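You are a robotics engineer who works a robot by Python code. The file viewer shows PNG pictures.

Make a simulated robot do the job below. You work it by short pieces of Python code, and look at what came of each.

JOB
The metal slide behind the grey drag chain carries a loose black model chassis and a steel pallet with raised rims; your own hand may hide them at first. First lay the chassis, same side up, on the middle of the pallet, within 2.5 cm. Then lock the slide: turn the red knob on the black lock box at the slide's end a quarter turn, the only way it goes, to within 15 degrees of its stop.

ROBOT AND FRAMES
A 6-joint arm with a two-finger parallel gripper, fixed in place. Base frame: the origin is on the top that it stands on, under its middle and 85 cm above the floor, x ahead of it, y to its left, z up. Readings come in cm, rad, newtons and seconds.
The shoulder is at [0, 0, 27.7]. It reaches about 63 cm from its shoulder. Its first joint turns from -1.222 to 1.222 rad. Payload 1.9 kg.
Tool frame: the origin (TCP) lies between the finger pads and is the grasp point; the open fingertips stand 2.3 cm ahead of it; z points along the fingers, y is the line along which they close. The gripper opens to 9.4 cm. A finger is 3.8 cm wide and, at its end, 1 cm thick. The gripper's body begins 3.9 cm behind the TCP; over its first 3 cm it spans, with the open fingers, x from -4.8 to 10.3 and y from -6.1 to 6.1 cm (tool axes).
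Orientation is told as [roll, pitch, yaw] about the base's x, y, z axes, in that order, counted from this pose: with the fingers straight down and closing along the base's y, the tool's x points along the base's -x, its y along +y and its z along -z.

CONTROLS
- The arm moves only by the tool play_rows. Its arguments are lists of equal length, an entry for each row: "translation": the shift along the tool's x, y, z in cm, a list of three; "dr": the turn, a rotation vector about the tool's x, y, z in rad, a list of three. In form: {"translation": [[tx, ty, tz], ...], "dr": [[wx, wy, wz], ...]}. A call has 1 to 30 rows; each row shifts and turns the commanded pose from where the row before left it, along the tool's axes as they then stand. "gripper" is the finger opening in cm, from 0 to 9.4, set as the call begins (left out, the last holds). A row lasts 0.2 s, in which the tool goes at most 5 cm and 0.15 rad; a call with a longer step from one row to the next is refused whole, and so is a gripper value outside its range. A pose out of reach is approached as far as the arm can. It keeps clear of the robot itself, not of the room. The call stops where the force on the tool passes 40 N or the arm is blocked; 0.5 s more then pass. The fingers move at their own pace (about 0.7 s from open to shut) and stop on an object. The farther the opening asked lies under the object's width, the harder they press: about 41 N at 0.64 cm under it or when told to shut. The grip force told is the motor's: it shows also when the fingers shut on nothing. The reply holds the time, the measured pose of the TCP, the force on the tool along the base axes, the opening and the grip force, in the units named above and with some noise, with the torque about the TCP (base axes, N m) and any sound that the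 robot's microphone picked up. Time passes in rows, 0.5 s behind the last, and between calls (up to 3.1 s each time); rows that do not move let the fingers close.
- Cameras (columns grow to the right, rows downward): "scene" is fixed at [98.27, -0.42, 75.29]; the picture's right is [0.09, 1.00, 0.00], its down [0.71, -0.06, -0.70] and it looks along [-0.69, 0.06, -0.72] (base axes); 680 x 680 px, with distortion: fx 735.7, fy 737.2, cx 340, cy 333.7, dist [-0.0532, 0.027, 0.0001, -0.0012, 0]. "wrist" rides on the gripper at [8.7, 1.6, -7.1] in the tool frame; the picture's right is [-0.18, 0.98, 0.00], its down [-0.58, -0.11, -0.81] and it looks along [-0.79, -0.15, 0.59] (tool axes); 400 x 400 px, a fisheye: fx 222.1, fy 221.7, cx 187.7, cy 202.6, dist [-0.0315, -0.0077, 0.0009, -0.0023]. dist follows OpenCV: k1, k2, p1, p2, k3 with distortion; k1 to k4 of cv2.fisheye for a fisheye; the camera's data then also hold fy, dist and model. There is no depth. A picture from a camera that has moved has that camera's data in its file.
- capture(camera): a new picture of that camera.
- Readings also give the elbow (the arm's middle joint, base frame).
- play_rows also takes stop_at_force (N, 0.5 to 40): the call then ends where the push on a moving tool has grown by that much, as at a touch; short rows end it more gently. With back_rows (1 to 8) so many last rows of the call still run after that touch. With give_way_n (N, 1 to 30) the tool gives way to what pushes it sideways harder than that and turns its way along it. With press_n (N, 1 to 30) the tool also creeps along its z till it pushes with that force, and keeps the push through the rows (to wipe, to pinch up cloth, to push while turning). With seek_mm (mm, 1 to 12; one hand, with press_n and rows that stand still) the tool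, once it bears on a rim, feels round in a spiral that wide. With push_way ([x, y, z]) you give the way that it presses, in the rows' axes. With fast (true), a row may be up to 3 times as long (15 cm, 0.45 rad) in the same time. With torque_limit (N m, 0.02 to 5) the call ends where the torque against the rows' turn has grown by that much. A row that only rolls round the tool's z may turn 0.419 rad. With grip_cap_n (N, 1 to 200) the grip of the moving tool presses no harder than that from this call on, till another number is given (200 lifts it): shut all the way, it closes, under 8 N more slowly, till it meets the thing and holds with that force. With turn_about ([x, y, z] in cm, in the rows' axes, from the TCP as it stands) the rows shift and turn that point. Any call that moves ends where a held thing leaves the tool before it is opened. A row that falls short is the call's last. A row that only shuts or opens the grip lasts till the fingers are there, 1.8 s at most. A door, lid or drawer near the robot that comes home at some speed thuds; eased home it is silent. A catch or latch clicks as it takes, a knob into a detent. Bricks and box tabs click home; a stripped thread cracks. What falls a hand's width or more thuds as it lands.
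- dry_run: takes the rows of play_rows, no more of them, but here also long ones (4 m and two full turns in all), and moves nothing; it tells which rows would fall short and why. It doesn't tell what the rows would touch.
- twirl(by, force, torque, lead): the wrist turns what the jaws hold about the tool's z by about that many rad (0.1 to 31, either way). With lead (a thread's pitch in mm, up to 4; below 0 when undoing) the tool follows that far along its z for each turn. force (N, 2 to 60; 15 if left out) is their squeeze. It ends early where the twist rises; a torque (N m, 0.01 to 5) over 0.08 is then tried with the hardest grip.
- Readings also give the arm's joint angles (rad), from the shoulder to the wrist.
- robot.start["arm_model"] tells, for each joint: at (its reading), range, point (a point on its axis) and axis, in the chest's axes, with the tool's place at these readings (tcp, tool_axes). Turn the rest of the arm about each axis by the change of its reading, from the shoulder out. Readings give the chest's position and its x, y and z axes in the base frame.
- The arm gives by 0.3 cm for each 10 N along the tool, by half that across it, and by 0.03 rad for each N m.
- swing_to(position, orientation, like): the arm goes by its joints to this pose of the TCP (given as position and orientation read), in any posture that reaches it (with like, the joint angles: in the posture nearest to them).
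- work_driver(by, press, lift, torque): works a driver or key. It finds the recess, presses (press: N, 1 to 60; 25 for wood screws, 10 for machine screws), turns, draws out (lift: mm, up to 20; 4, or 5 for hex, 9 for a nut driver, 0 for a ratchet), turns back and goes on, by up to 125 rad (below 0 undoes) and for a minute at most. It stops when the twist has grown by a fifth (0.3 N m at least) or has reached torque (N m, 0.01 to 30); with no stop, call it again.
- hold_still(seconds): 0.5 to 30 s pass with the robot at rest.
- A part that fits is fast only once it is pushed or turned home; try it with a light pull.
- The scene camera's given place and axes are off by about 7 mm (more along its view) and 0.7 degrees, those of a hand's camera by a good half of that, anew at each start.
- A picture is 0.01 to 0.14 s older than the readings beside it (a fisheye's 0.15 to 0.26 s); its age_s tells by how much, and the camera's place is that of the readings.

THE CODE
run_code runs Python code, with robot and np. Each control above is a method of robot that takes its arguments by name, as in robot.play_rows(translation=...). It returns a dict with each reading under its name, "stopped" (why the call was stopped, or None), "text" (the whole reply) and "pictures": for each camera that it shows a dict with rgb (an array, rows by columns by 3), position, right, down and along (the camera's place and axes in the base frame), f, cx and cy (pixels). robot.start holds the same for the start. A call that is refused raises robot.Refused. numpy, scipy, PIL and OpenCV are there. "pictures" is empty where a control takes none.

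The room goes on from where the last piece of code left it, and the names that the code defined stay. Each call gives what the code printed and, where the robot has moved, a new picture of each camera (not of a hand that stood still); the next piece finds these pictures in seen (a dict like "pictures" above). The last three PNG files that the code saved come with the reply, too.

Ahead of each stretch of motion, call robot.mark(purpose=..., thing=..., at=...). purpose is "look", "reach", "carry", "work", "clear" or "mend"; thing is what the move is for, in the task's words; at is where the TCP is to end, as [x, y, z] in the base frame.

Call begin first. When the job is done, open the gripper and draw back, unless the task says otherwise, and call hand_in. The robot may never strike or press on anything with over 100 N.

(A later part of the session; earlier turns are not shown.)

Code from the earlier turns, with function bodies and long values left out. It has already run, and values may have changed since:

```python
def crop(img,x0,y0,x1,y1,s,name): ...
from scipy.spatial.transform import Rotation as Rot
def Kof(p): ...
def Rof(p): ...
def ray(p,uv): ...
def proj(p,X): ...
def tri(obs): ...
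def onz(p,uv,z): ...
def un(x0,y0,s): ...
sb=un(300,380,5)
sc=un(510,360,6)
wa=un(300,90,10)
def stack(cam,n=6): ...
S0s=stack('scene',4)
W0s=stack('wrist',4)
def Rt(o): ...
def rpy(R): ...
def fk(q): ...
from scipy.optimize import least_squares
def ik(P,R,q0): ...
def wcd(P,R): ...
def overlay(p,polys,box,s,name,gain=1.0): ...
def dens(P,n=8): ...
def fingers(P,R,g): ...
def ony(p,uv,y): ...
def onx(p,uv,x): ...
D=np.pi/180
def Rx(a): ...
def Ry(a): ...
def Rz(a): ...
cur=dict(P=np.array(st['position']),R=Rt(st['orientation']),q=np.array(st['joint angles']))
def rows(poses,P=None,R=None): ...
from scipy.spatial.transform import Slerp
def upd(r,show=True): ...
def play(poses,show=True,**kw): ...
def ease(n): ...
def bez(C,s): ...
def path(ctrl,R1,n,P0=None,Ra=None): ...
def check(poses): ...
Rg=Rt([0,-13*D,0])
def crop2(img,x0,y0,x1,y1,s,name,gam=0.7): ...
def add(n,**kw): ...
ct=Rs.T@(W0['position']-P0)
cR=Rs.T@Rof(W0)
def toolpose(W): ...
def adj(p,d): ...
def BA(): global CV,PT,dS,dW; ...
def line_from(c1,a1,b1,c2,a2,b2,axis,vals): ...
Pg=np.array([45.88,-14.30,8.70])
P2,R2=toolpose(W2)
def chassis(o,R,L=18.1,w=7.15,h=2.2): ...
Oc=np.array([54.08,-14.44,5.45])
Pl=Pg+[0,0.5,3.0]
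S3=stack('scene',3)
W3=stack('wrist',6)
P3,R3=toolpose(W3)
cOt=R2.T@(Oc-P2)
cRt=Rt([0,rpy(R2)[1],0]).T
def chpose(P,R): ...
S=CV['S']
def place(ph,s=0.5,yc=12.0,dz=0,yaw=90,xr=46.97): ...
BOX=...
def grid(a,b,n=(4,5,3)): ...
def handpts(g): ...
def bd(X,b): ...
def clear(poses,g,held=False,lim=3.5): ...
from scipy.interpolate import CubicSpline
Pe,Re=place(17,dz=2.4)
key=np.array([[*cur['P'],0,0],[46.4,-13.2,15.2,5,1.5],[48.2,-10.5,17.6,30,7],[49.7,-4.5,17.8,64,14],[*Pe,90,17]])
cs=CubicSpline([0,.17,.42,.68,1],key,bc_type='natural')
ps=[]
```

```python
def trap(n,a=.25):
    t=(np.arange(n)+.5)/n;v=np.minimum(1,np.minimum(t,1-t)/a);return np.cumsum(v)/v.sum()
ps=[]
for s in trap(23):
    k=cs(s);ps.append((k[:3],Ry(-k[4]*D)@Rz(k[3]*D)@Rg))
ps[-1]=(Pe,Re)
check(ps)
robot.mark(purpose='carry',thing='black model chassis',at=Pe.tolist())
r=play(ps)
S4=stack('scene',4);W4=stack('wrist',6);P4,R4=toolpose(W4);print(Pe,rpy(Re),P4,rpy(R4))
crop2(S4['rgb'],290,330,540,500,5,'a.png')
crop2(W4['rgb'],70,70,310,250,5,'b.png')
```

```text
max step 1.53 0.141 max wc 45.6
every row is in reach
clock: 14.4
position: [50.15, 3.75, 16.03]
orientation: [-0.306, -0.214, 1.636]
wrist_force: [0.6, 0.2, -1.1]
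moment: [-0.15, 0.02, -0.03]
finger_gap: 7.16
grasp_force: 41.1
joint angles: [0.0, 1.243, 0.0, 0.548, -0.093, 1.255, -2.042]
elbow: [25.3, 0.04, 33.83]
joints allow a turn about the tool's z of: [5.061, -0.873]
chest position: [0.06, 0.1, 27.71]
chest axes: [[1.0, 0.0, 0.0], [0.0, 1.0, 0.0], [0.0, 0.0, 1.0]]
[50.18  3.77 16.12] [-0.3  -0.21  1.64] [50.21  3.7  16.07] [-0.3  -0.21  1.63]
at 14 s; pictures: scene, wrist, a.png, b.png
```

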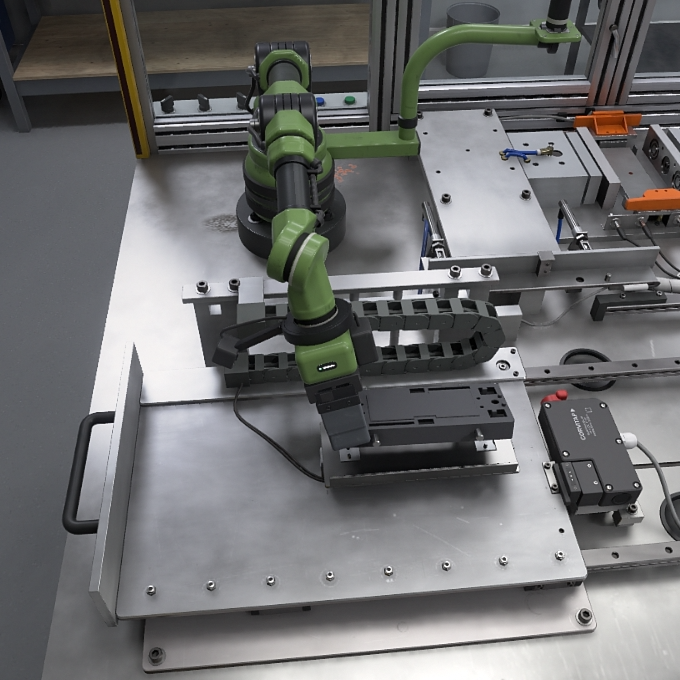

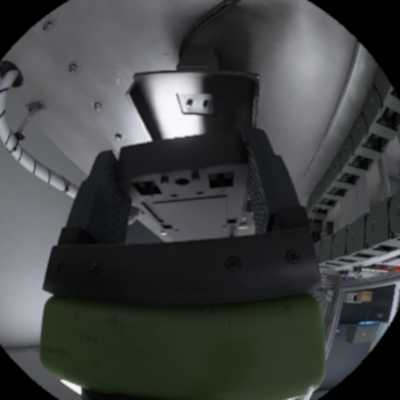

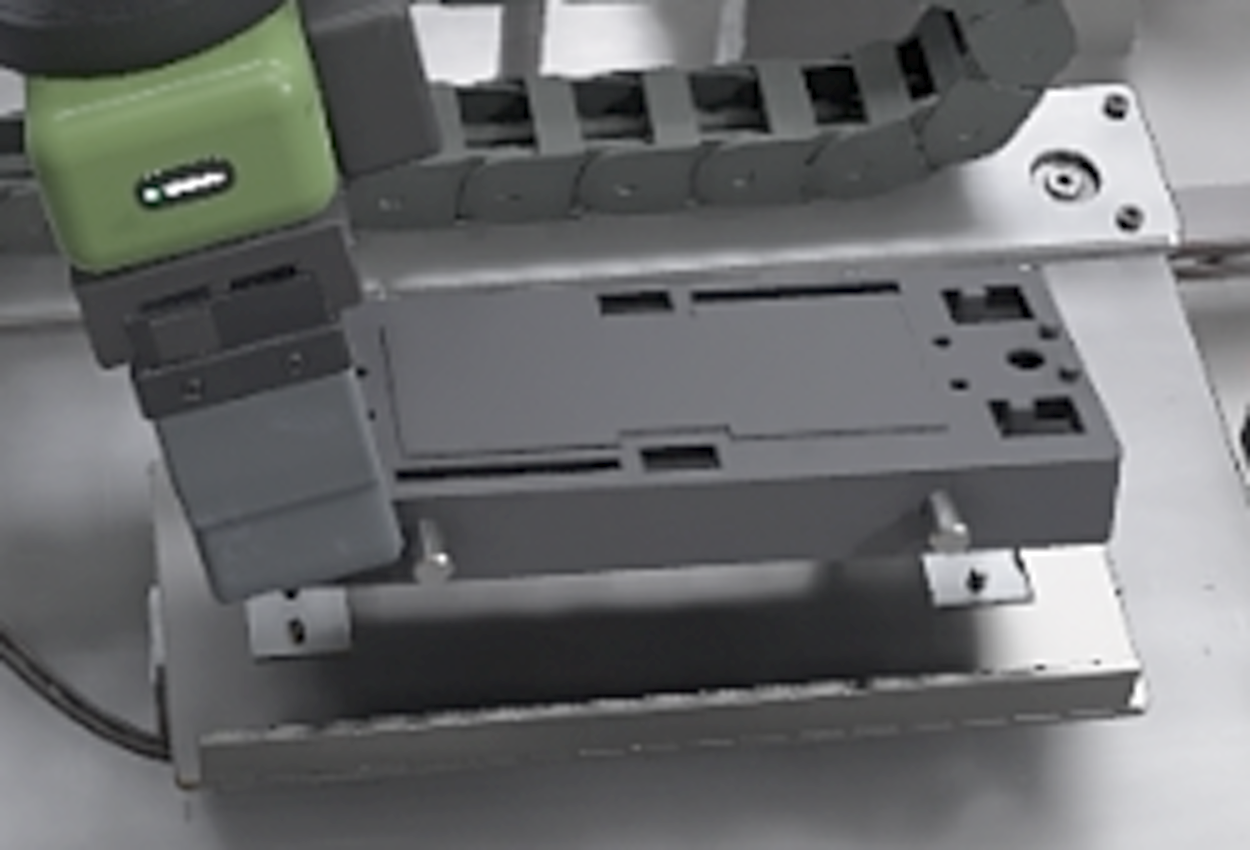

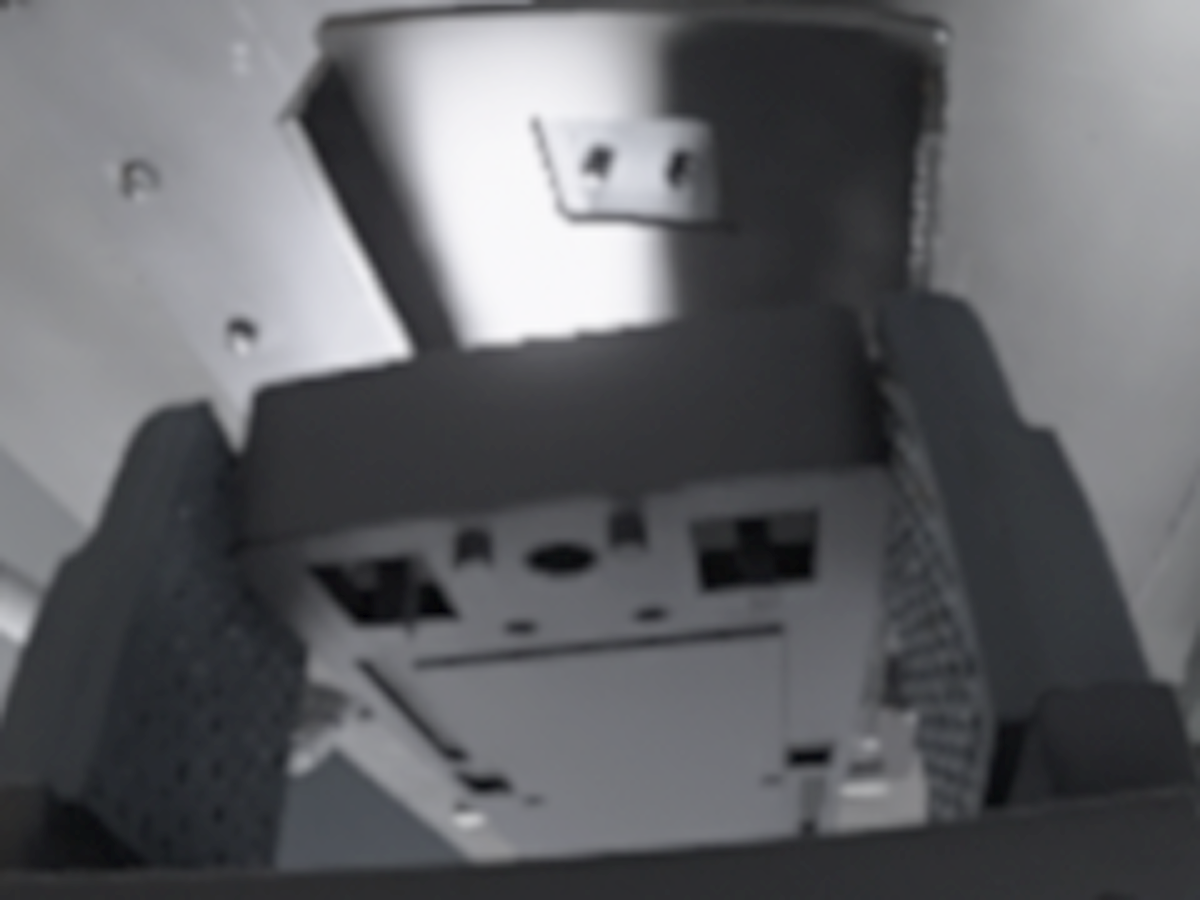

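```python
s4=un(290,330,5);w4=un(70,70,5)
S=CV['S'];W=adj(W4,dW)
M=lambda n:PT[n]-Oc
ob=[(S,M('ch hole near'),s4(1025,358)),(S,M('h3'),s4(960,384)),(S,M('h4'),s4(941,342)),(S,M('sq L'),s4(680,458)),(S,M('sq R'),s4(636,302)),(S,M('pk3'),s4(1037,417)),(S,M('pk4'),s4(988,304)),(S,M('h2'),s4(360,372)),
(W,M('ch hole far(robot side)'),w4(561,558)),(W,M('h1'),w4(521,627)),(W,M('h2'),w4(651,614)),(W,M('sq R'),w4(812,756)),(W,M('sq L'),w4(483,783))]
O4,Rc4=chpose(P4,R4)
def f(x):
    R=Rot.from_rotvec(x[3:]).as_matrix()@Rc4
    return np.concatenate([proj(c,R@m+O4+x[:3])[0]-uv for c,m,uv in ob])
s=least_squares(f,np.zeros(6));print(s.x[:3],s.x[3:]/D,s.fun)
Of=O4+s.x[:3];Rf=Rot.from_rotvec(s.x[3:]).as_matrix()@Rc4
print('long axis',Rf[:,0]*100)
def pallet():
    out=[dens([[46.95,1.6,8.66],[46.95,22.5,8.66],[55.37,22.5,8.66],[55.37,1.6,8.66],[46.95,1.6,8.66]],14)]
    for x in(46.95,55.37): out.append(dens([[x,2,8.66],[x,2,10.25],[x,22,10.25],[x,22,8.66]],14))
    return out
overlay(W,chassis(Of,Rf)+pallet(),(100,50,290,220),6,'a.png',1.5)
overlay(adj(S4,dS),chassis(Of,Rf)+pallet()+fingers(P4,R4,7.17),(290,330,540,500),5,'b.png',1.2)
crop2(W4['rgb'],220,60,280,150,12,'c.png')
print(onz(W,w4(282,120),10.25),onz(W,w4(296,117),10.25),onz(W,w4(410,350),10.25),onz(W,w4(320,36),8.66),onz(W,w4(947,32),8.66),onz(W,w4(920,135),10.25),onz(W,w4(944,135),10.25),onz(W,w4(910,280),10.25),onz(W,w4(933,280),10.25))
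```

```text
[0.12 0.06 0.09] [ 0.09  0.16 -0.87] [ 0.03  0.03 -0.32 -0.01  0.08 -0.21  0.08  0.38  0.01  0.36  0.03 -0.09 -0.12 -0.21 -0.46  0.44  0.16  0.22  0.46  0.1  -0.18  0.1  -0.74  0.02
  0.47 -0.02]
long axis [ 1.72 99.99  0.14]
[55.42  2.   10.25] [55.18  1.96 10.25] [55.22  7.23 10.25] [55.45  1.71  8.66] [46.99  1.51  8.66] [47.21  1.96 10.25] [46.94  1.91 10.25] [47.24  4.48 10.25] [46.94  4.41 10.25]
at 14 s; pictures: a.png, b.png, c.png
```

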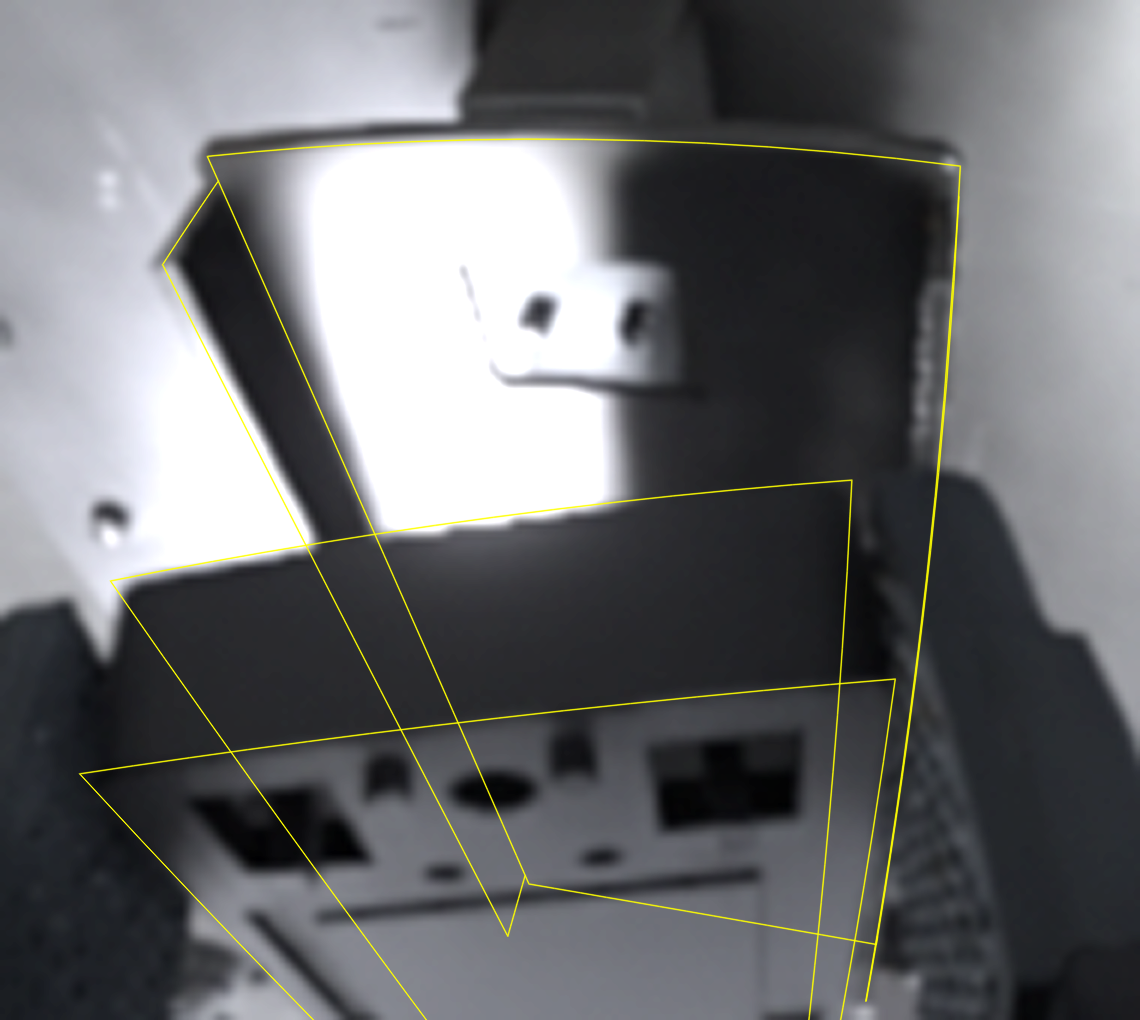

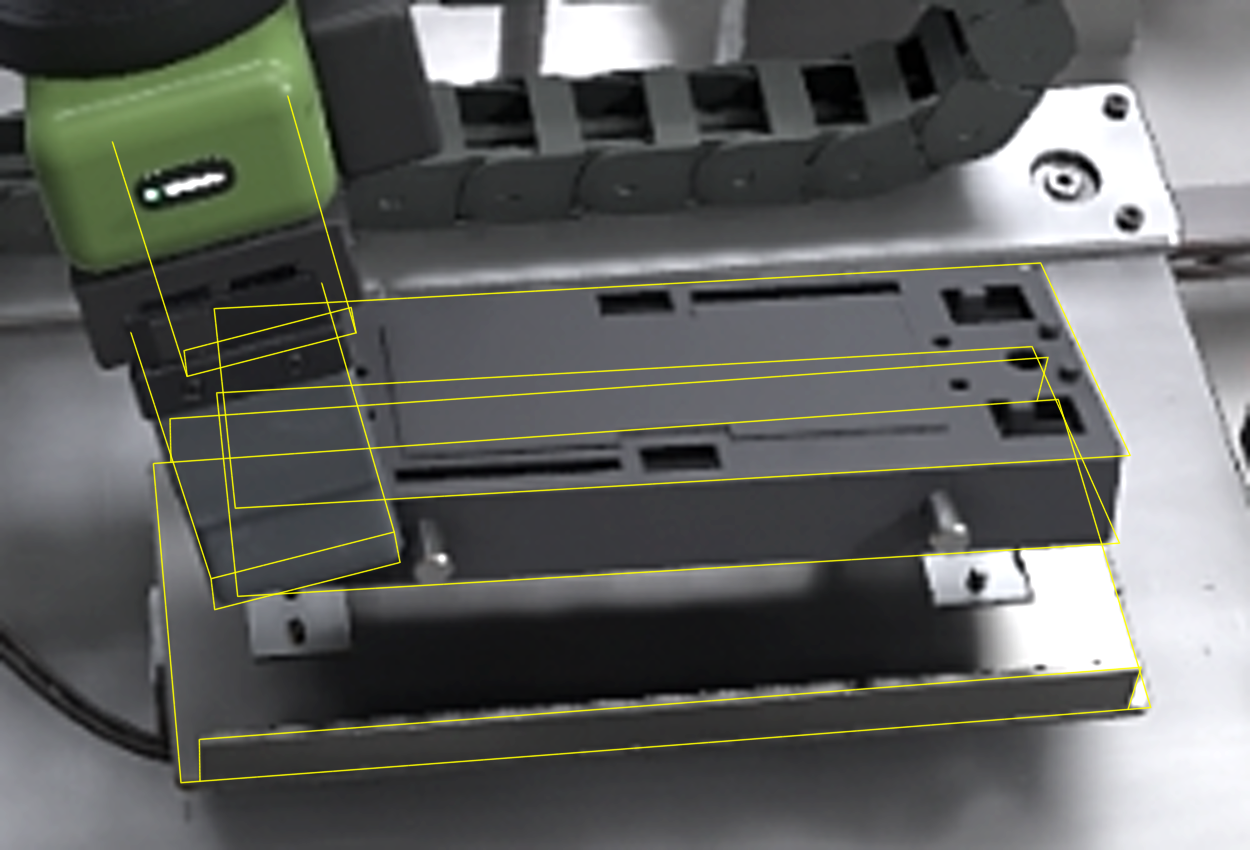

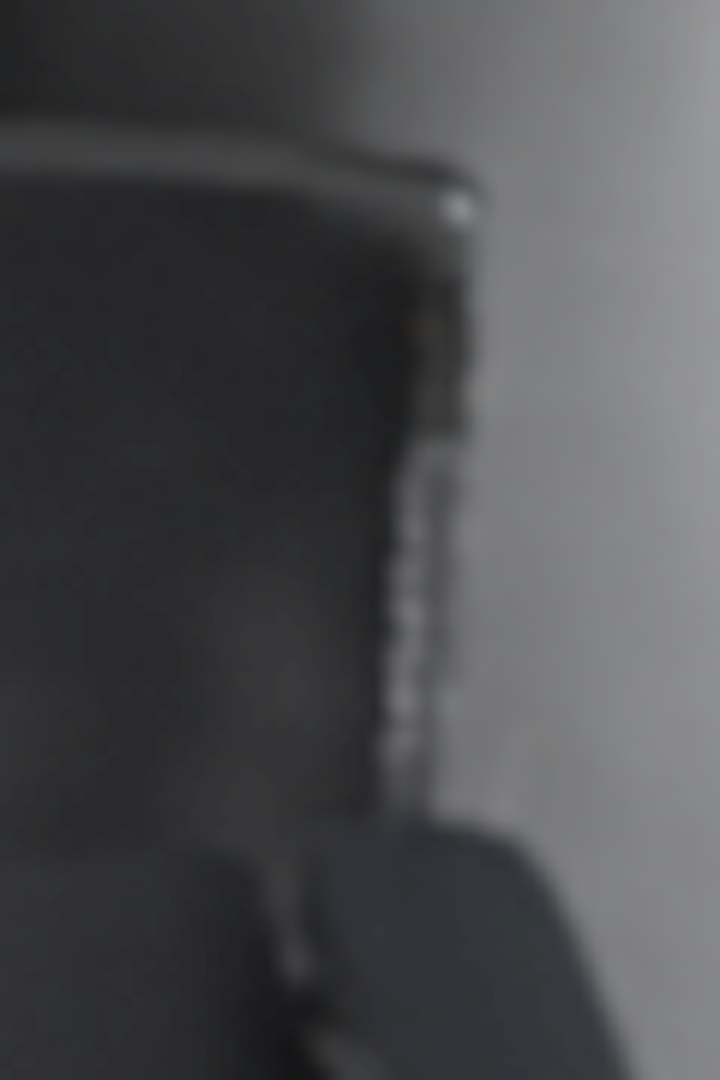

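```python
cRt=cur['R'].T@Rf;cOt=cur['R'].T@(Of-cur['P'])
Pa,Ra=place(15.3,s=0.58,dz=1.0,yaw=90.1,xr=46.95);Pb,Rb=place(15.3,s=0.58,dz=0.2,yaw=90.1,xr=46.95)
ps=[];sl=Slerp([0,1],Rot.from_matrix([cur['R'],Ra]))
for s in(.2,.5,.8,1): ps.append((cur['P']+(Pa-cur['P'])*s,sl(s).as_matrix()))
for s in(.25,.45,.6,.75,.88,1): ps.append((Pa+(Pb-Pa)*s,Rb))
check(ps);print(Pb)
robot.mark(purpose='carry',thing='black model chassis',at=Pb.tolist())
r=play(ps,stop_at_force=3)
S5=stack('scene',3);W5=stack('wrist',6);P5,R5=toolpose(W5);print(P5,rpy(R5),rpy(Rb))
crop2(S5['rgb'],290,350,540,510,5,'a.png')
crop2(W5['rgb'],70,70,310,250,5,'b.png')
```

```text
max step 0.45 0.01 max wc 46.1
every row is in reach
[50.32  3.78 13.81]
clock: 17.4
position: [50.25, 3.77, 14.13]
orientation: [-0.273, -0.214, 1.648]
wrist_force: [0.3, 0.4, -0.5]
moment: [-0.14, 0.07, -0.03]
finger_gap: 7.16
grasp_force: 40.8
joint angles: [0.002, 1.347, 0.0, 0.412, -0.122, 1.337, -2.073]
elbow: [25.56, 0.07, 31.17]
joints allow a turn about the tool's z of: [5.061, -0.873]
chest position: [0.06, 0.1, 27.71]
chest axes: [[1.0, 0.0, 0.0], [0.0, 1.0, 0.0], [0.0, 0.0, 1.0]]
stopped in row 10: the force on the tool changed by as much as was asked; the commanded pose now lies on the row's line, as far along as the tool got
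[50.23  3.76 14.1 ] [-0.27 -0.22  1.65] [-0.28 -0.21  1.65]
at 17 s; pictures: scene, wrist, a.png, b.png
```

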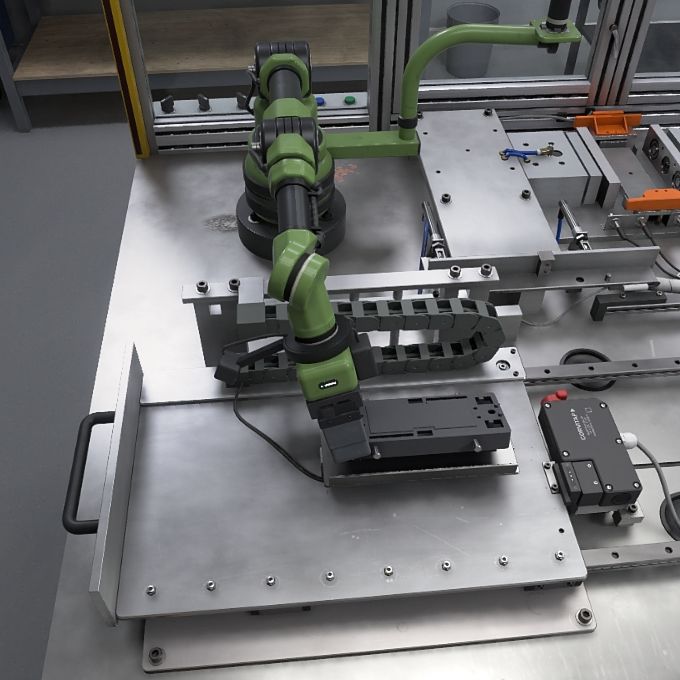

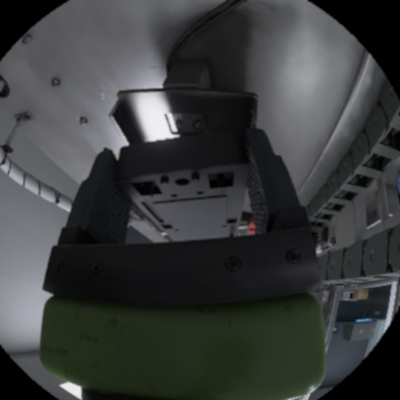

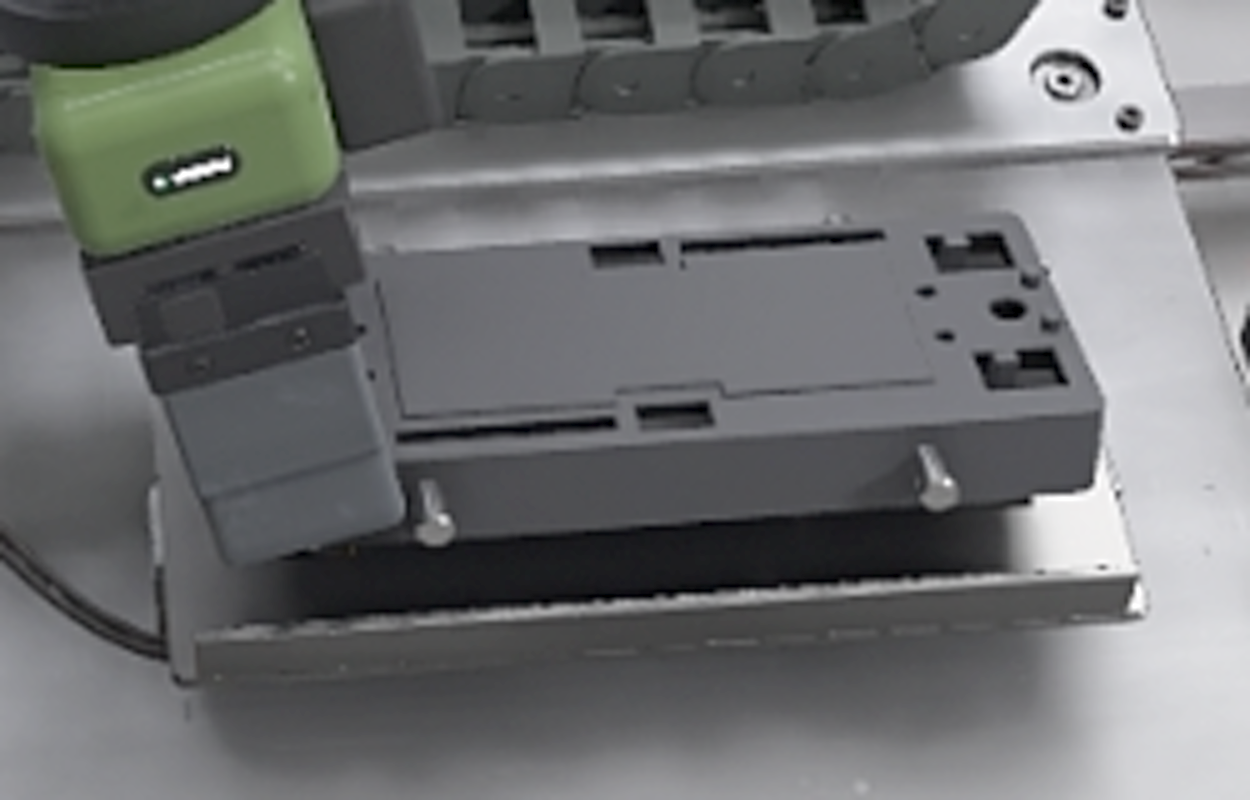

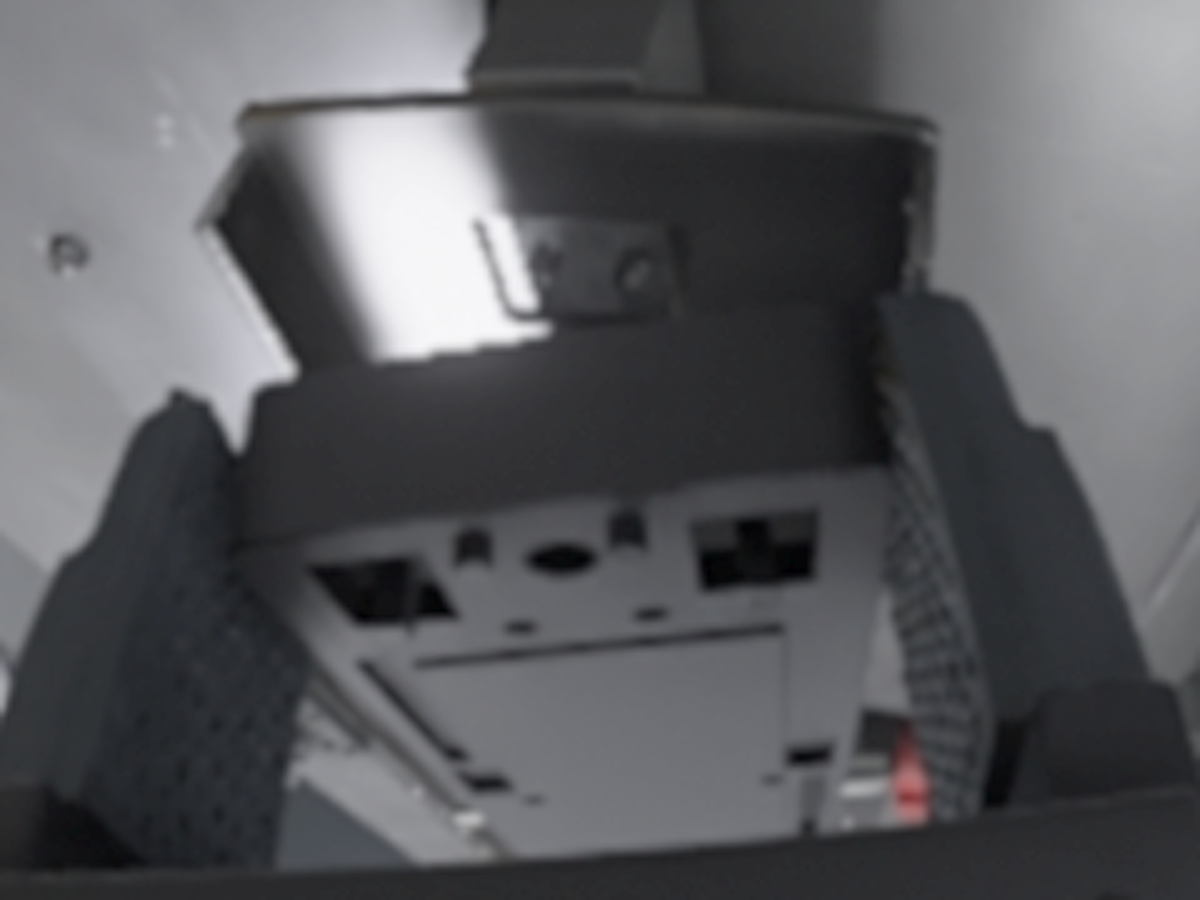

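```python
s5=un(290,350,5);W=adj(W5,dW)
ob=[(S,M('ch hole near'),s5(1008,309)),(S,M('h3'),s5(945,336)),(S,M('h4'),s5(926,291)),(S,M('sq L'),s5(674,414)),(S,M('sq R'),s5(627,253)),(S,M('pk3'),s5(1021,369)),(S,M('pk4'),s5(970,251)),(S,M('h2'),s5(360,329)),
(W,M('ch hole far(robot side)'),w4(561,558)),(W,M('h1'),w4(521,627)),(W,M('h2'),w4(651,614)),(W,M('sq R'),w4(812,755)),(W,M('sq L'),w4(483,783))]
O4,Rc4=chpose(P5,R5)
s=least_squares(f,np.zeros(6));print(s.x[:3],s.x[3:]/D,s.fun)
Of=O4+s.x[:3];Rf=Rot.from_rotvec(s.x[3:]).as_matrix()@Rc4
for e in(-9,9): print(Of+Rf@[e,3.585,0],Of+Rf@[e,-3.585,0])
print(onz(W,w4(198,226),10.25),onz(W,w4(216,222),10.25),onz(W,w4(905,275),10.25),onz(W,w4(930,275),10.25))
```

```text
[-0.02  0.02  0.02] [-0.39 -0.27 -0.07] [ 0.15 -0.26 -0.17 -0.22  0.12 -0.12  0.09  0.32  0.    0.14  0.13 -0.16  0.15 -0.07 -0.79 -0.03  0.14  0.31  0.36  0.07 -0.2   0.   -0.86 -0.36
  0.28 -0.41]
[47.6   3.01 10.16] [54.52  3.01 12.04]
[47.61 21.01 10.07] [54.53 21.01 11.95]
[55.53  2.05 10.25] [55.23  1.99 10.25] [47.15  2.38 10.25] [46.89  2.33 10.25]
at 17 s; pictures: none, as the robot has not moved
```

```python
cur['P']=np.array([Pb[0],Pb[1],P5[2]]);cur['R']=Rb
robot.mark(purpose='clear',thing='black model chassis',at=cur['P'].tolist())
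r=play([(cur['P'],cur['R'])],gripper=8.3)
S6=stack('scene',3);W6=stack('wrist',8);P6,R6=toolpose(W6)
crop2(S6['rgb'],290,350,540,510,5,'a.png')
crop2(W6['rgb'],70,70,310,250,5,'b.png')
crop2(W6['rgb'],200,195,280,250,14,'c.png')
```

```text
clock: 18.0
position: [50.27, 3.72, 14.12]
orientation: [-0.281, -0.214, 1.649]
wrist_force: [0.4, -1.5, 3.1]
mean force: [0.32, 0.26, 2.05]
moment: [-0.12, 0.11, 0.05]
finger_gap: 8.25
grasp_force: 0.1
joint angles: [0.0, 1.332, 0.0, 0.44, -0.113, 1.311, -2.068]
elbow: [25.56, 0.01, 31.62]
joints allow a turn about the tool's z of: [5.061, -0.873]
chest position: [0.06, 0.1, 27.71]
chest axes: [[1.0, 0.0, 0.0], [0.0, 1.0, 0.0], [0.0, 0.0, 1.0]]
at 18 s; pictures: scene, wrist, a.png, b.png, c.png
```

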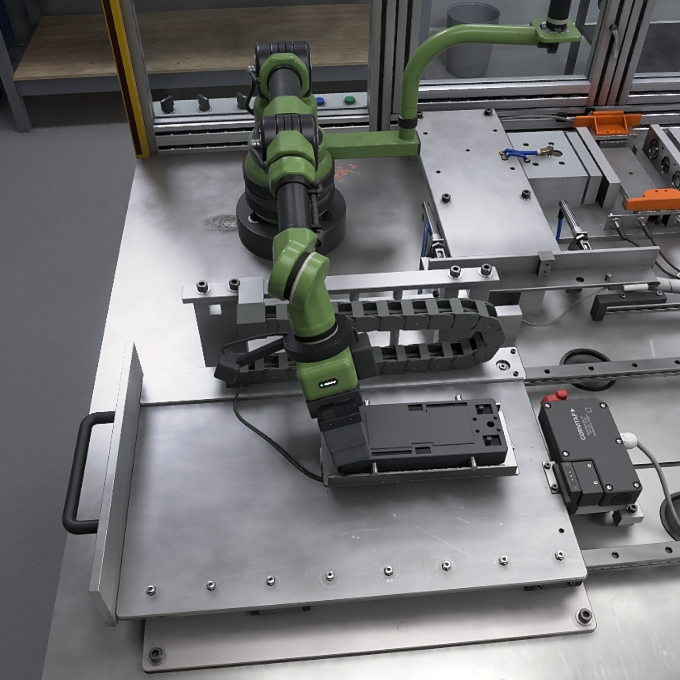

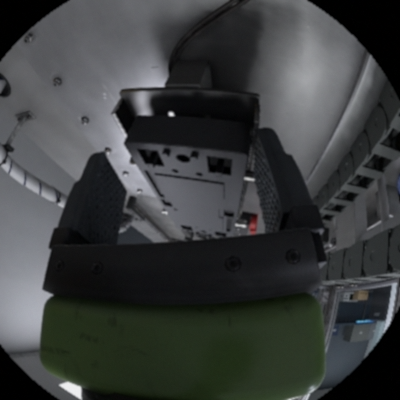

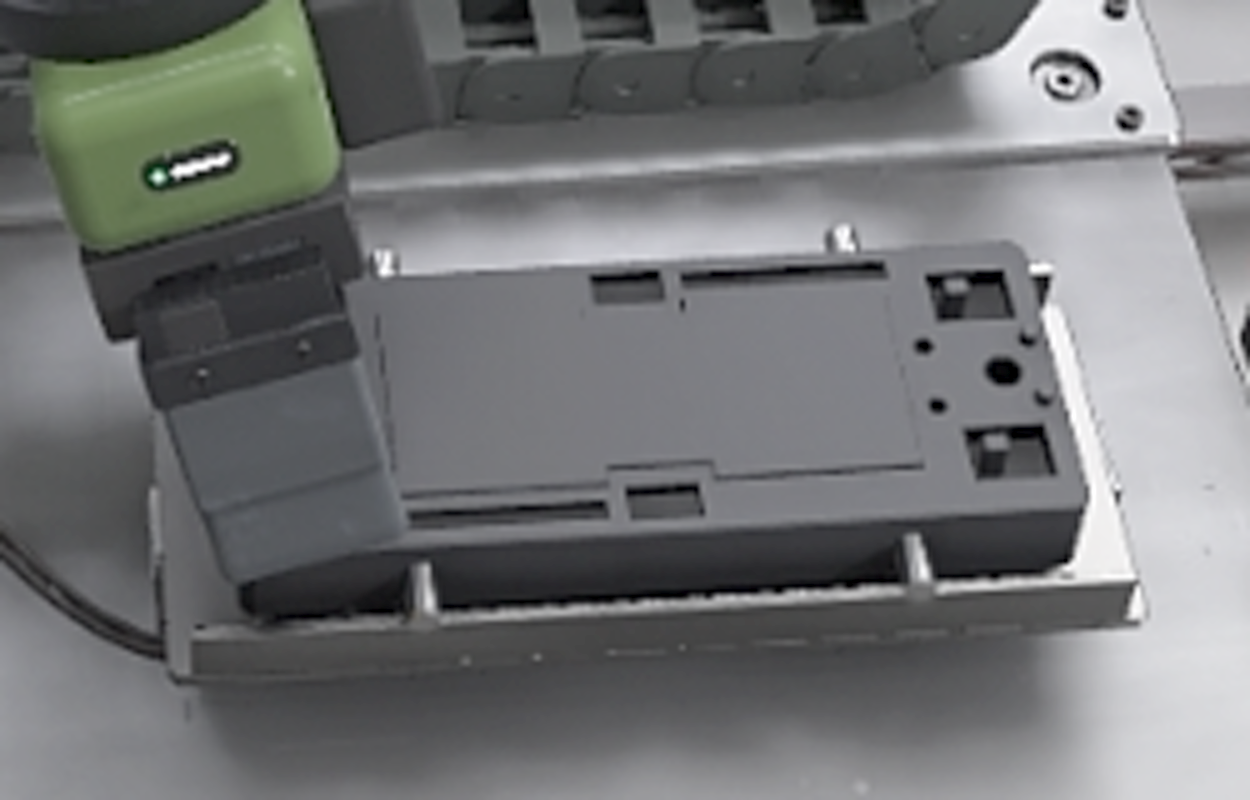

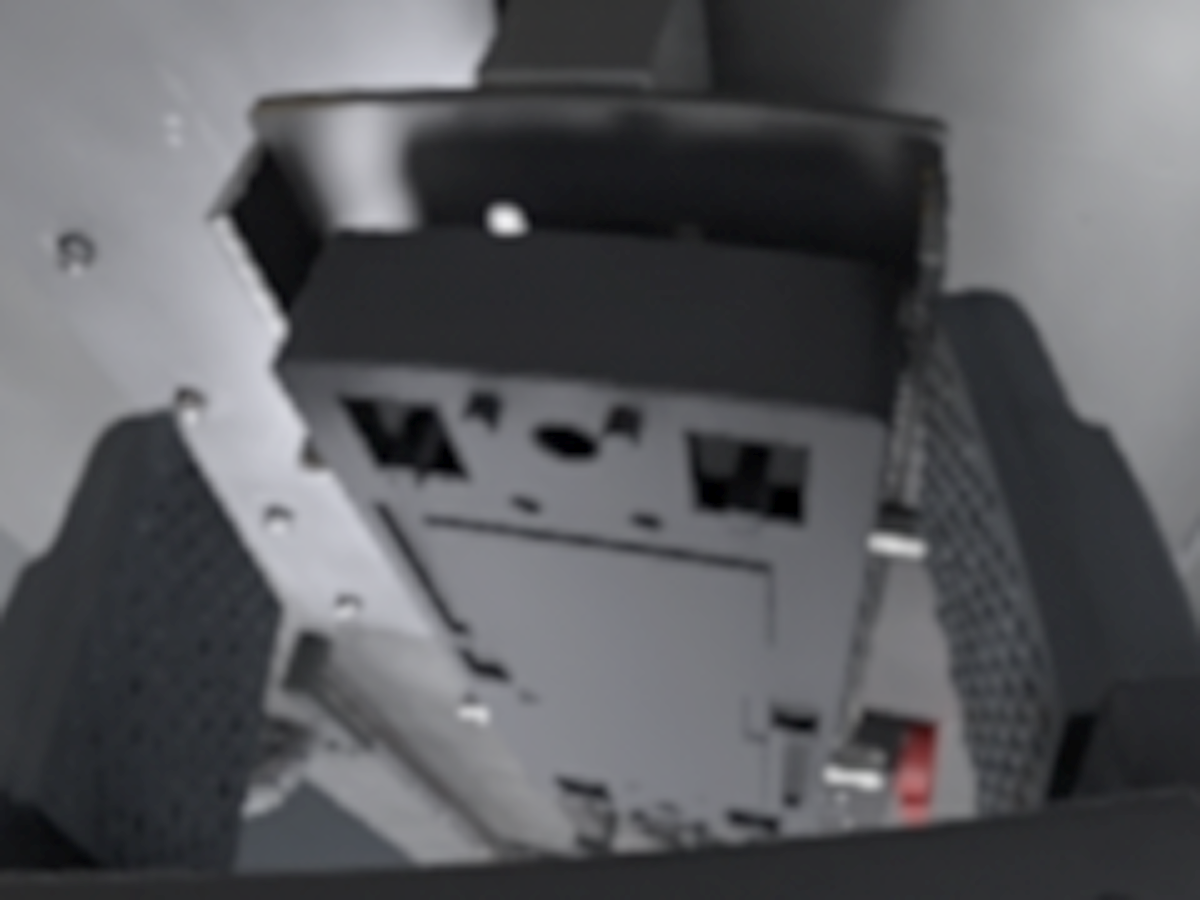

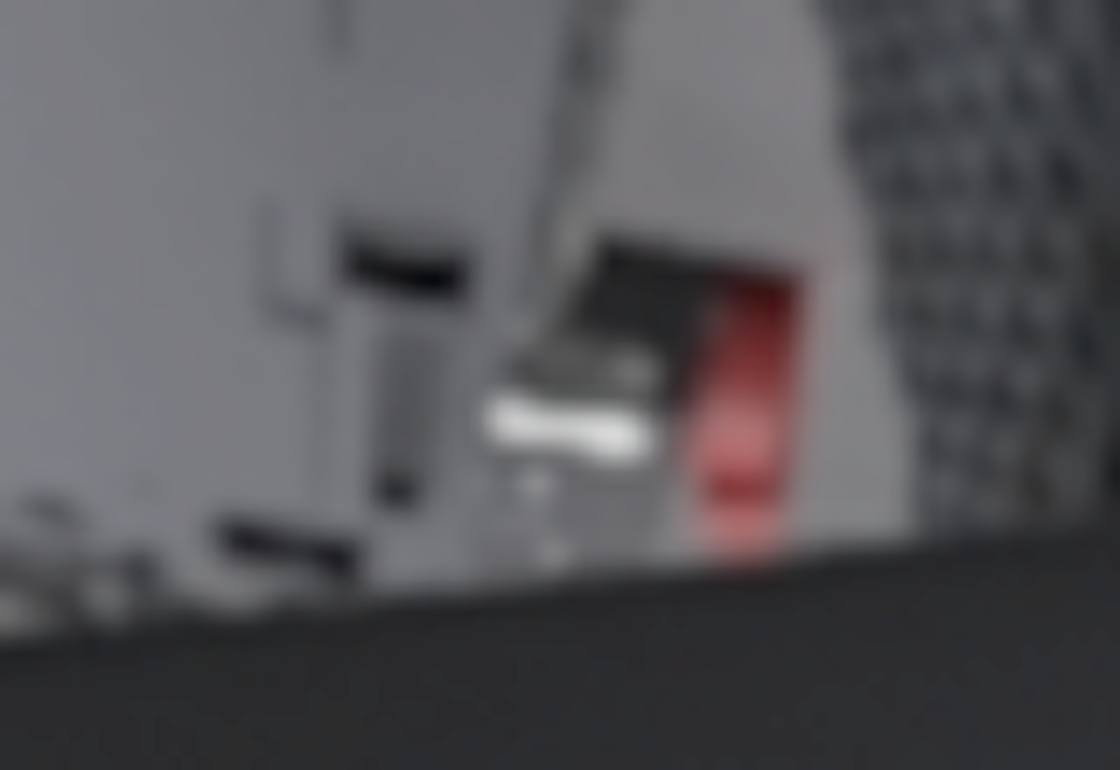

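```python
W=adj(W6,dW)
ob=[(S,M('ch hole near'),s5(1003,371)),(S,M('h3'),s5(937,406)),(S,M('h4'),s5(923,346)),(S,M('sq L'),s5(665,502)),(S,M('sq R'),s5(628,288)),(S,M('pk3'),s5(1011,452)),(S,M('pk4'),s5(971,295)),
(W,M('ch hole far(robot side)'),w4(566,441)),(W,M('h1'),w4(525,504)),(W,M('h2'),w4(647,520))]
O4,Rc4=np.array([51.2,12,9.4]),Rz(90*D)
s=least_squares(f,np.zeros(6));print('chassis',O4+s.x[:3],s.x[3:]/D,s.fun)
se=un(420,240,4)
a=onz(S,se(483,296),0);print('leg foot',a,onz(S,se(397,300),0),'leg top',onx(S,se(500,203),a[0]),'flange end',onx(S,se(958,175),a[0]+.3))
zf=onx(S,se(958,175),a[0]+.3)[2];b=onz(S,se(925,110),zf);print('fence foot',b,'top',onx(S,se(958,30),b[0]));c=onz(S,se(500,145),zf);print('block',c,onx(S,se(512,80),c[0]))
a=onz(S,se(385,402),0);print('post foot',a,onx(S,se(408,298),a[0]))
for z in(2.5,3,3.5): print('rail',onz(S,se(425,510),z),onz(S,se(430,555),z),onz(S,se(1030,515),z))
print('slide corner',onz(S,se(385,428),5.8),onz(S,se(425,552),5.8),onz(S,(585,575),5.45))
print('black',onz(S,se(710,322),0))
for uv in[sc(195,262),sc(225,247),sc(510,228),sc(585,272),sc(793,770),sc(562,800),sc(310,590)]: print('box',onz(S,uv,7.34))
w6=un(200,195,14)
print('ball',tri([(S,sc(311,209)),(CV['W0'],wa(470,343)),(W,w6(742,520))]))
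print(ony(W,w6(795,400),29),ony(W,w6(695,400),29),ony(W,w6(745,470),29.8))
print([onx(S,uv,x) for uv,x in [(sc(187,262),44.6),(sc(250,208),44.0),(sc(215,220),44.0)]])
print([onx(S,se(*uv),38.9) for uv in [(343,385),(320,325),(285,480),(250,305),(130,292),(210,510)]])
crop2(S0s['rgb'],530,380,590,425,20,'a.png',0.9)
crop2(W0s['rgb'],325,105,365,140,25,'b.png',0.9)
crop2(W0s['rgb'],280,0,400,130,8,'c.png',1)
```

```text
chassis [51.09 11.95  9.6 ] [ 0.64 -0.12 -1.17] [ 0.13  0.06  0.01 -0.13  0.06  0.03 -0.19  0.31 -0.21  0.29  0.01 -0.15 -0.05 -0.06 -0.01 -0.02  0.4   0.13 -0.24  0.1 ]
leg foot [23.36 35.58  0.  ] [23.3  32.35  0.  ] leg top [23.36 35.27  4.66] flange end [23.66 52.18  5.02]
fence foot [20.09 52.35  5.02] top [20.09 52.41  8.8 ]
block [20.71 35.96  5.02] [20.71 35.77  8.1 ]
post foot [28.33 30.59  0.  ] [28.33 30.48  5.16]
rail [35.59 29.63  2.5 ] [37.53 29.28  2.5 ] [37.61 49.89  2.5 ]
rail [36.02 29.42  3.  ] [37.94 29.07  3.  ] [38.02 49.54  3.  ]
rail [36.45 29.21  3.5 ] [38.36 28.87  3.5 ] [38.43 49.2   3.5 ]
slide corner [34.81 27.88  5.8 ] [40.12 27.79  5.8 ] [66.18 27.12  5.45]
black [25.4  43.57  0.  ]
box [45.48 28.04  7.34]
box [45.16 28.75  7.34]
box [45.2  34.6   7.34]
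box [46.43 35.73  7.34]
box [57.9  35.67  7.34]
box [58.1  31.26  7.34]
box [53.28 28.05  7.34]
ball (array([44.46, 30.73,  7.62]), [0.13, 0.08, 0.07])
[44.14 29.    6.61] [45.34 29.    6.82] [44.56 29.8   7.33]
[array([44.6 , 28.36,  6.21]), array([44.  , 29.66,  7.04]), array([44.  , 29.  ,  6.74])]
[array([38.9 , 24.37, 12.35]), array([38.9 , 23.25, 14.97]), array([38.9 , 23.23,  8.25]), array([38.9 , 21.02, 15.97]), array([38.9 , 17.4 , 16.79]), array([38.9 , 21.03,  7.07])]
at 18 s; pictures: a.png, b.png, c.png
```

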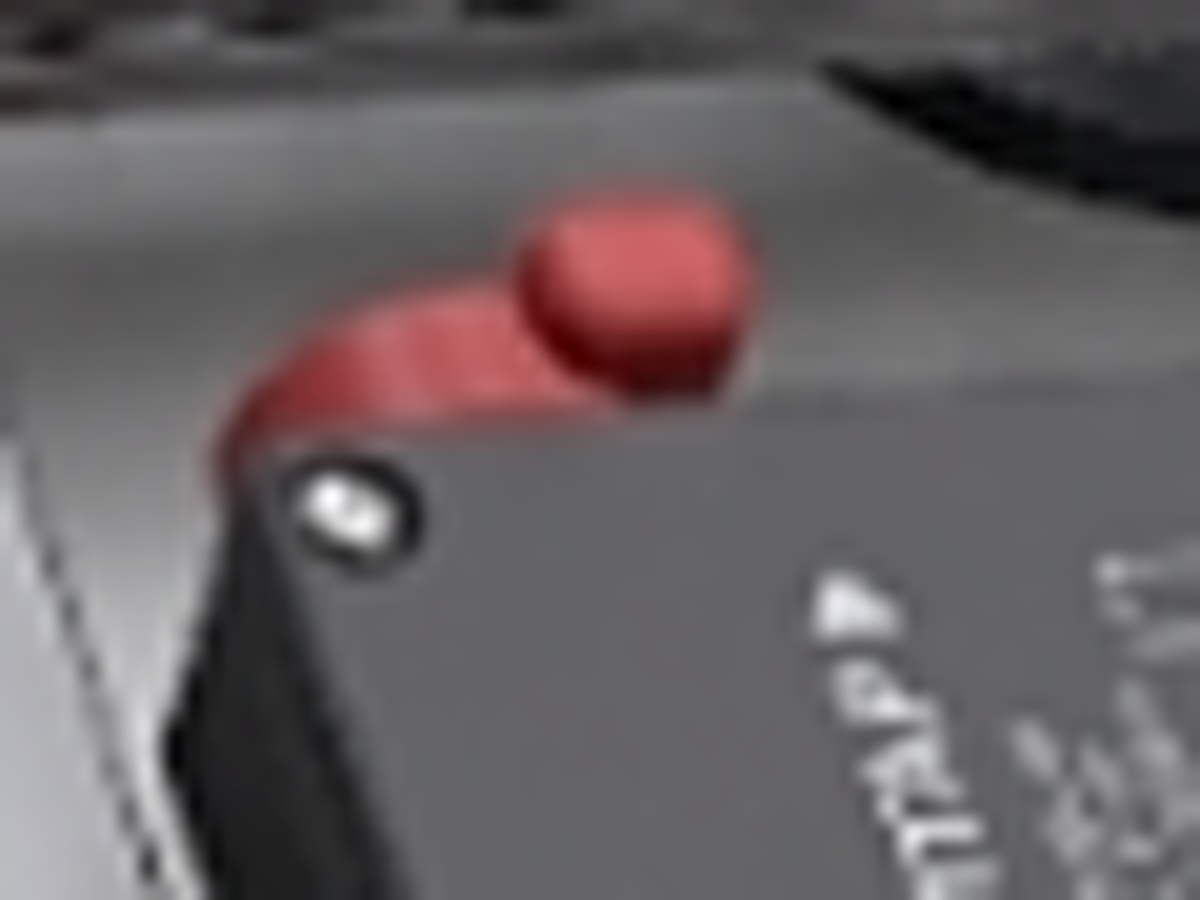

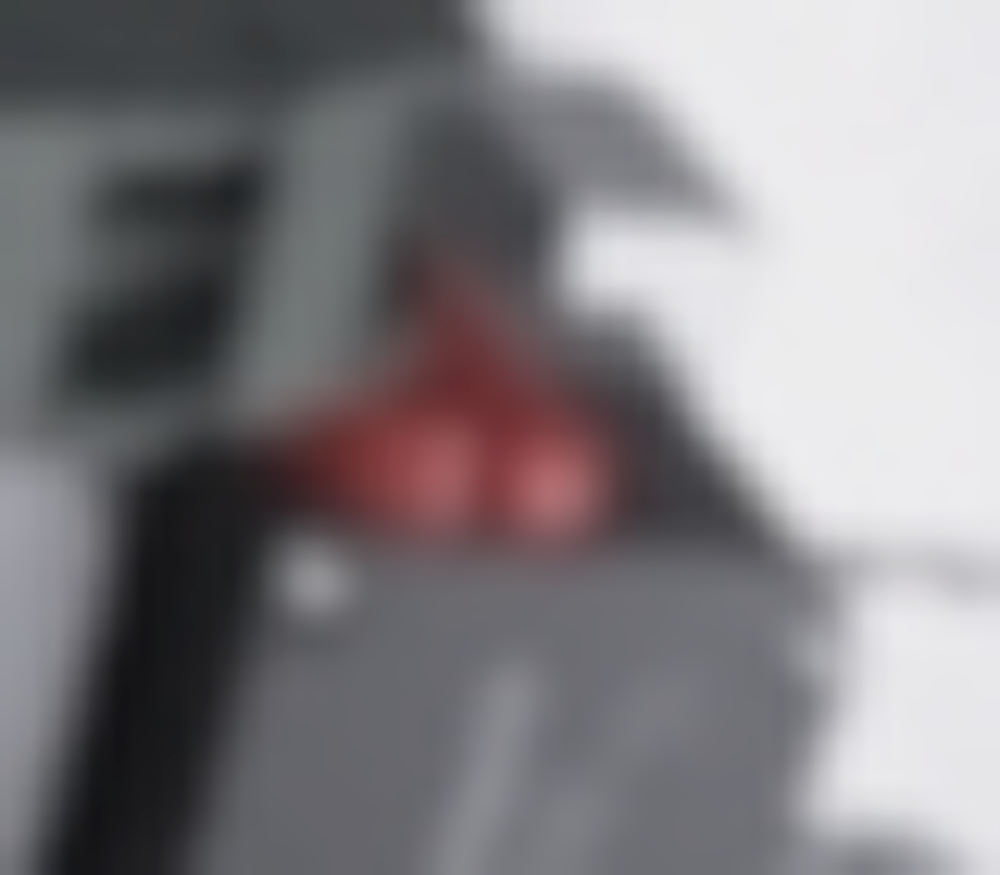

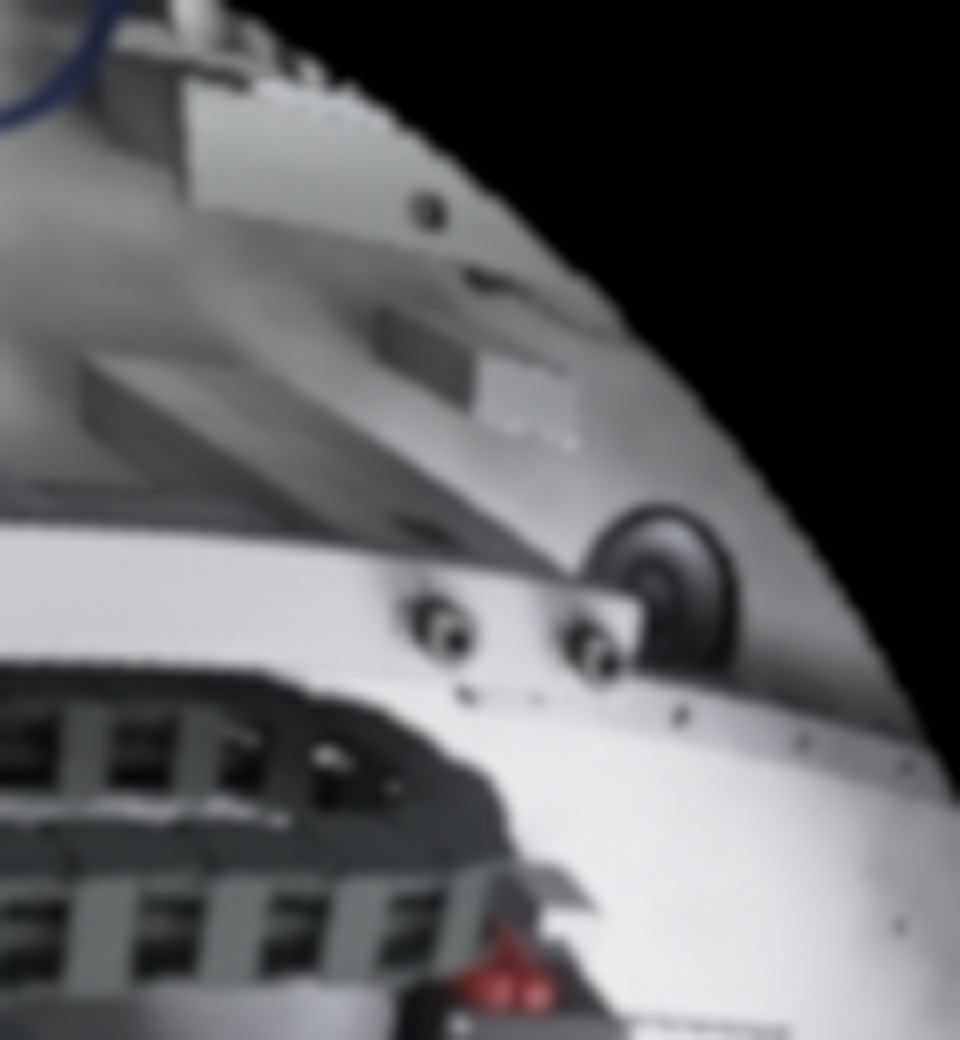

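```python
BOX.update(chain=([34.8,-7.4,5.5],[39.0,19,17.1]),chassis=([47.4,2.8,9.5],[54.8,21.1,12.1]),rail=([35.6,27,0],[38.4,60,3.5]),post=([26,27,0],[28.5,30.7,5.3]),fence=([19,18,0],[24,53,9]),lock=([45.15,28.04,0],[58.2,35.7,7.34]),slide=([40,-19.9,0],[67,27.5,5.45]),strip=([34.8,-19.9,0],[40.1,27.9,6.1]))
BOX['bend']='bend'
_bd=bd
def bd(X,b):
    if isinstance(b,str):
        q=np.c_[np.hypot(X[:,1]-19.0,X[:,2]-11.7)-5.45,np.abs(X[:,0]-36.95)-2.05]
        return (np.linalg.norm(np.maximum(q,0),axis=1)+np.minimum(q.max(1),0)).min()
    lo,hi=map(np.array,b);q=np.maximum(lo-X,X-hi);return (np.linalg.norm(np.maximum(q,0),axis=1)+np.minimum(q.max(1),0)).min()
Pu=cur['P']+[-0.7,0,4.2]
ps1=path([cur['P']+[-0.25,0,2],Pu],cur['R'],4);clear(ps1,8.3,lim=2)
Pv=np.array([41.5,32.0,14.0]);Rv=Rt([0,-45*D,0])
sl=Slerp([0,1],Rot.from_matrix([cur['R'],Rv]))
C=[Pu,[49,8,26],[47,34,30],Pv]
ps2=[(bez(C,s),sl(min(1,s)).as_matrix()) for s in trap(20)]
clear(ps2,2.4,lim=4.5);check(ps1+ps2)
q=cur['q']
for p in ps2[::3]+ps2[-1:]:
    q,e=ik(*p,q);print(p[0],q,round(wcd(*p),1))
```

```text
fing pallet 0.81 at row 0
fing chassis 0.5 at row 0
cam bracket 3.32 at row 14
cam fence 4.1 at row 19
body bracket 3.25 at row 19
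body bend 3.03 at row 19
fing chassis 3.21 at row 0
max step 2.8 0.107 max wc 46.02
every row is in reach
[49.61  3.87 18.46] [-0.    1.2   0.    0.53 -0.14  1.37 -2.07] 45.7
[49.37  5.81 20.62] [-0.04  1.08  0.    0.71 -0.06  1.22 -1.86] 44.9
[48.63 12.11 23.79] [-0.19  0.93  0.    0.9  -0.03  0.97 -1.34] 43.6
[47.39 20.22 25.04] [-0.41  0.9   0.    0.94 -0.22  0.8  -0.63] 43.3
[45.56 27.58 23.44] [-0.62  1.    0.    0.85 -0.59  0.78  0.14] 44.0
[43.14 31.74 18.46] [-0.77  1.15  0.    0.81 -0.96  0.81  0.85] 44.3
[41.61 32.04 14.32] [-0.82  1.22  0.    0.88 -1.16  0.79  1.26] 43.7
[41.5 32.  14. ] [-0.82  1.22  0.    0.89 -1.17  0.79  1.29] 43.7
at 18 s; pictures: scene, wrist
```

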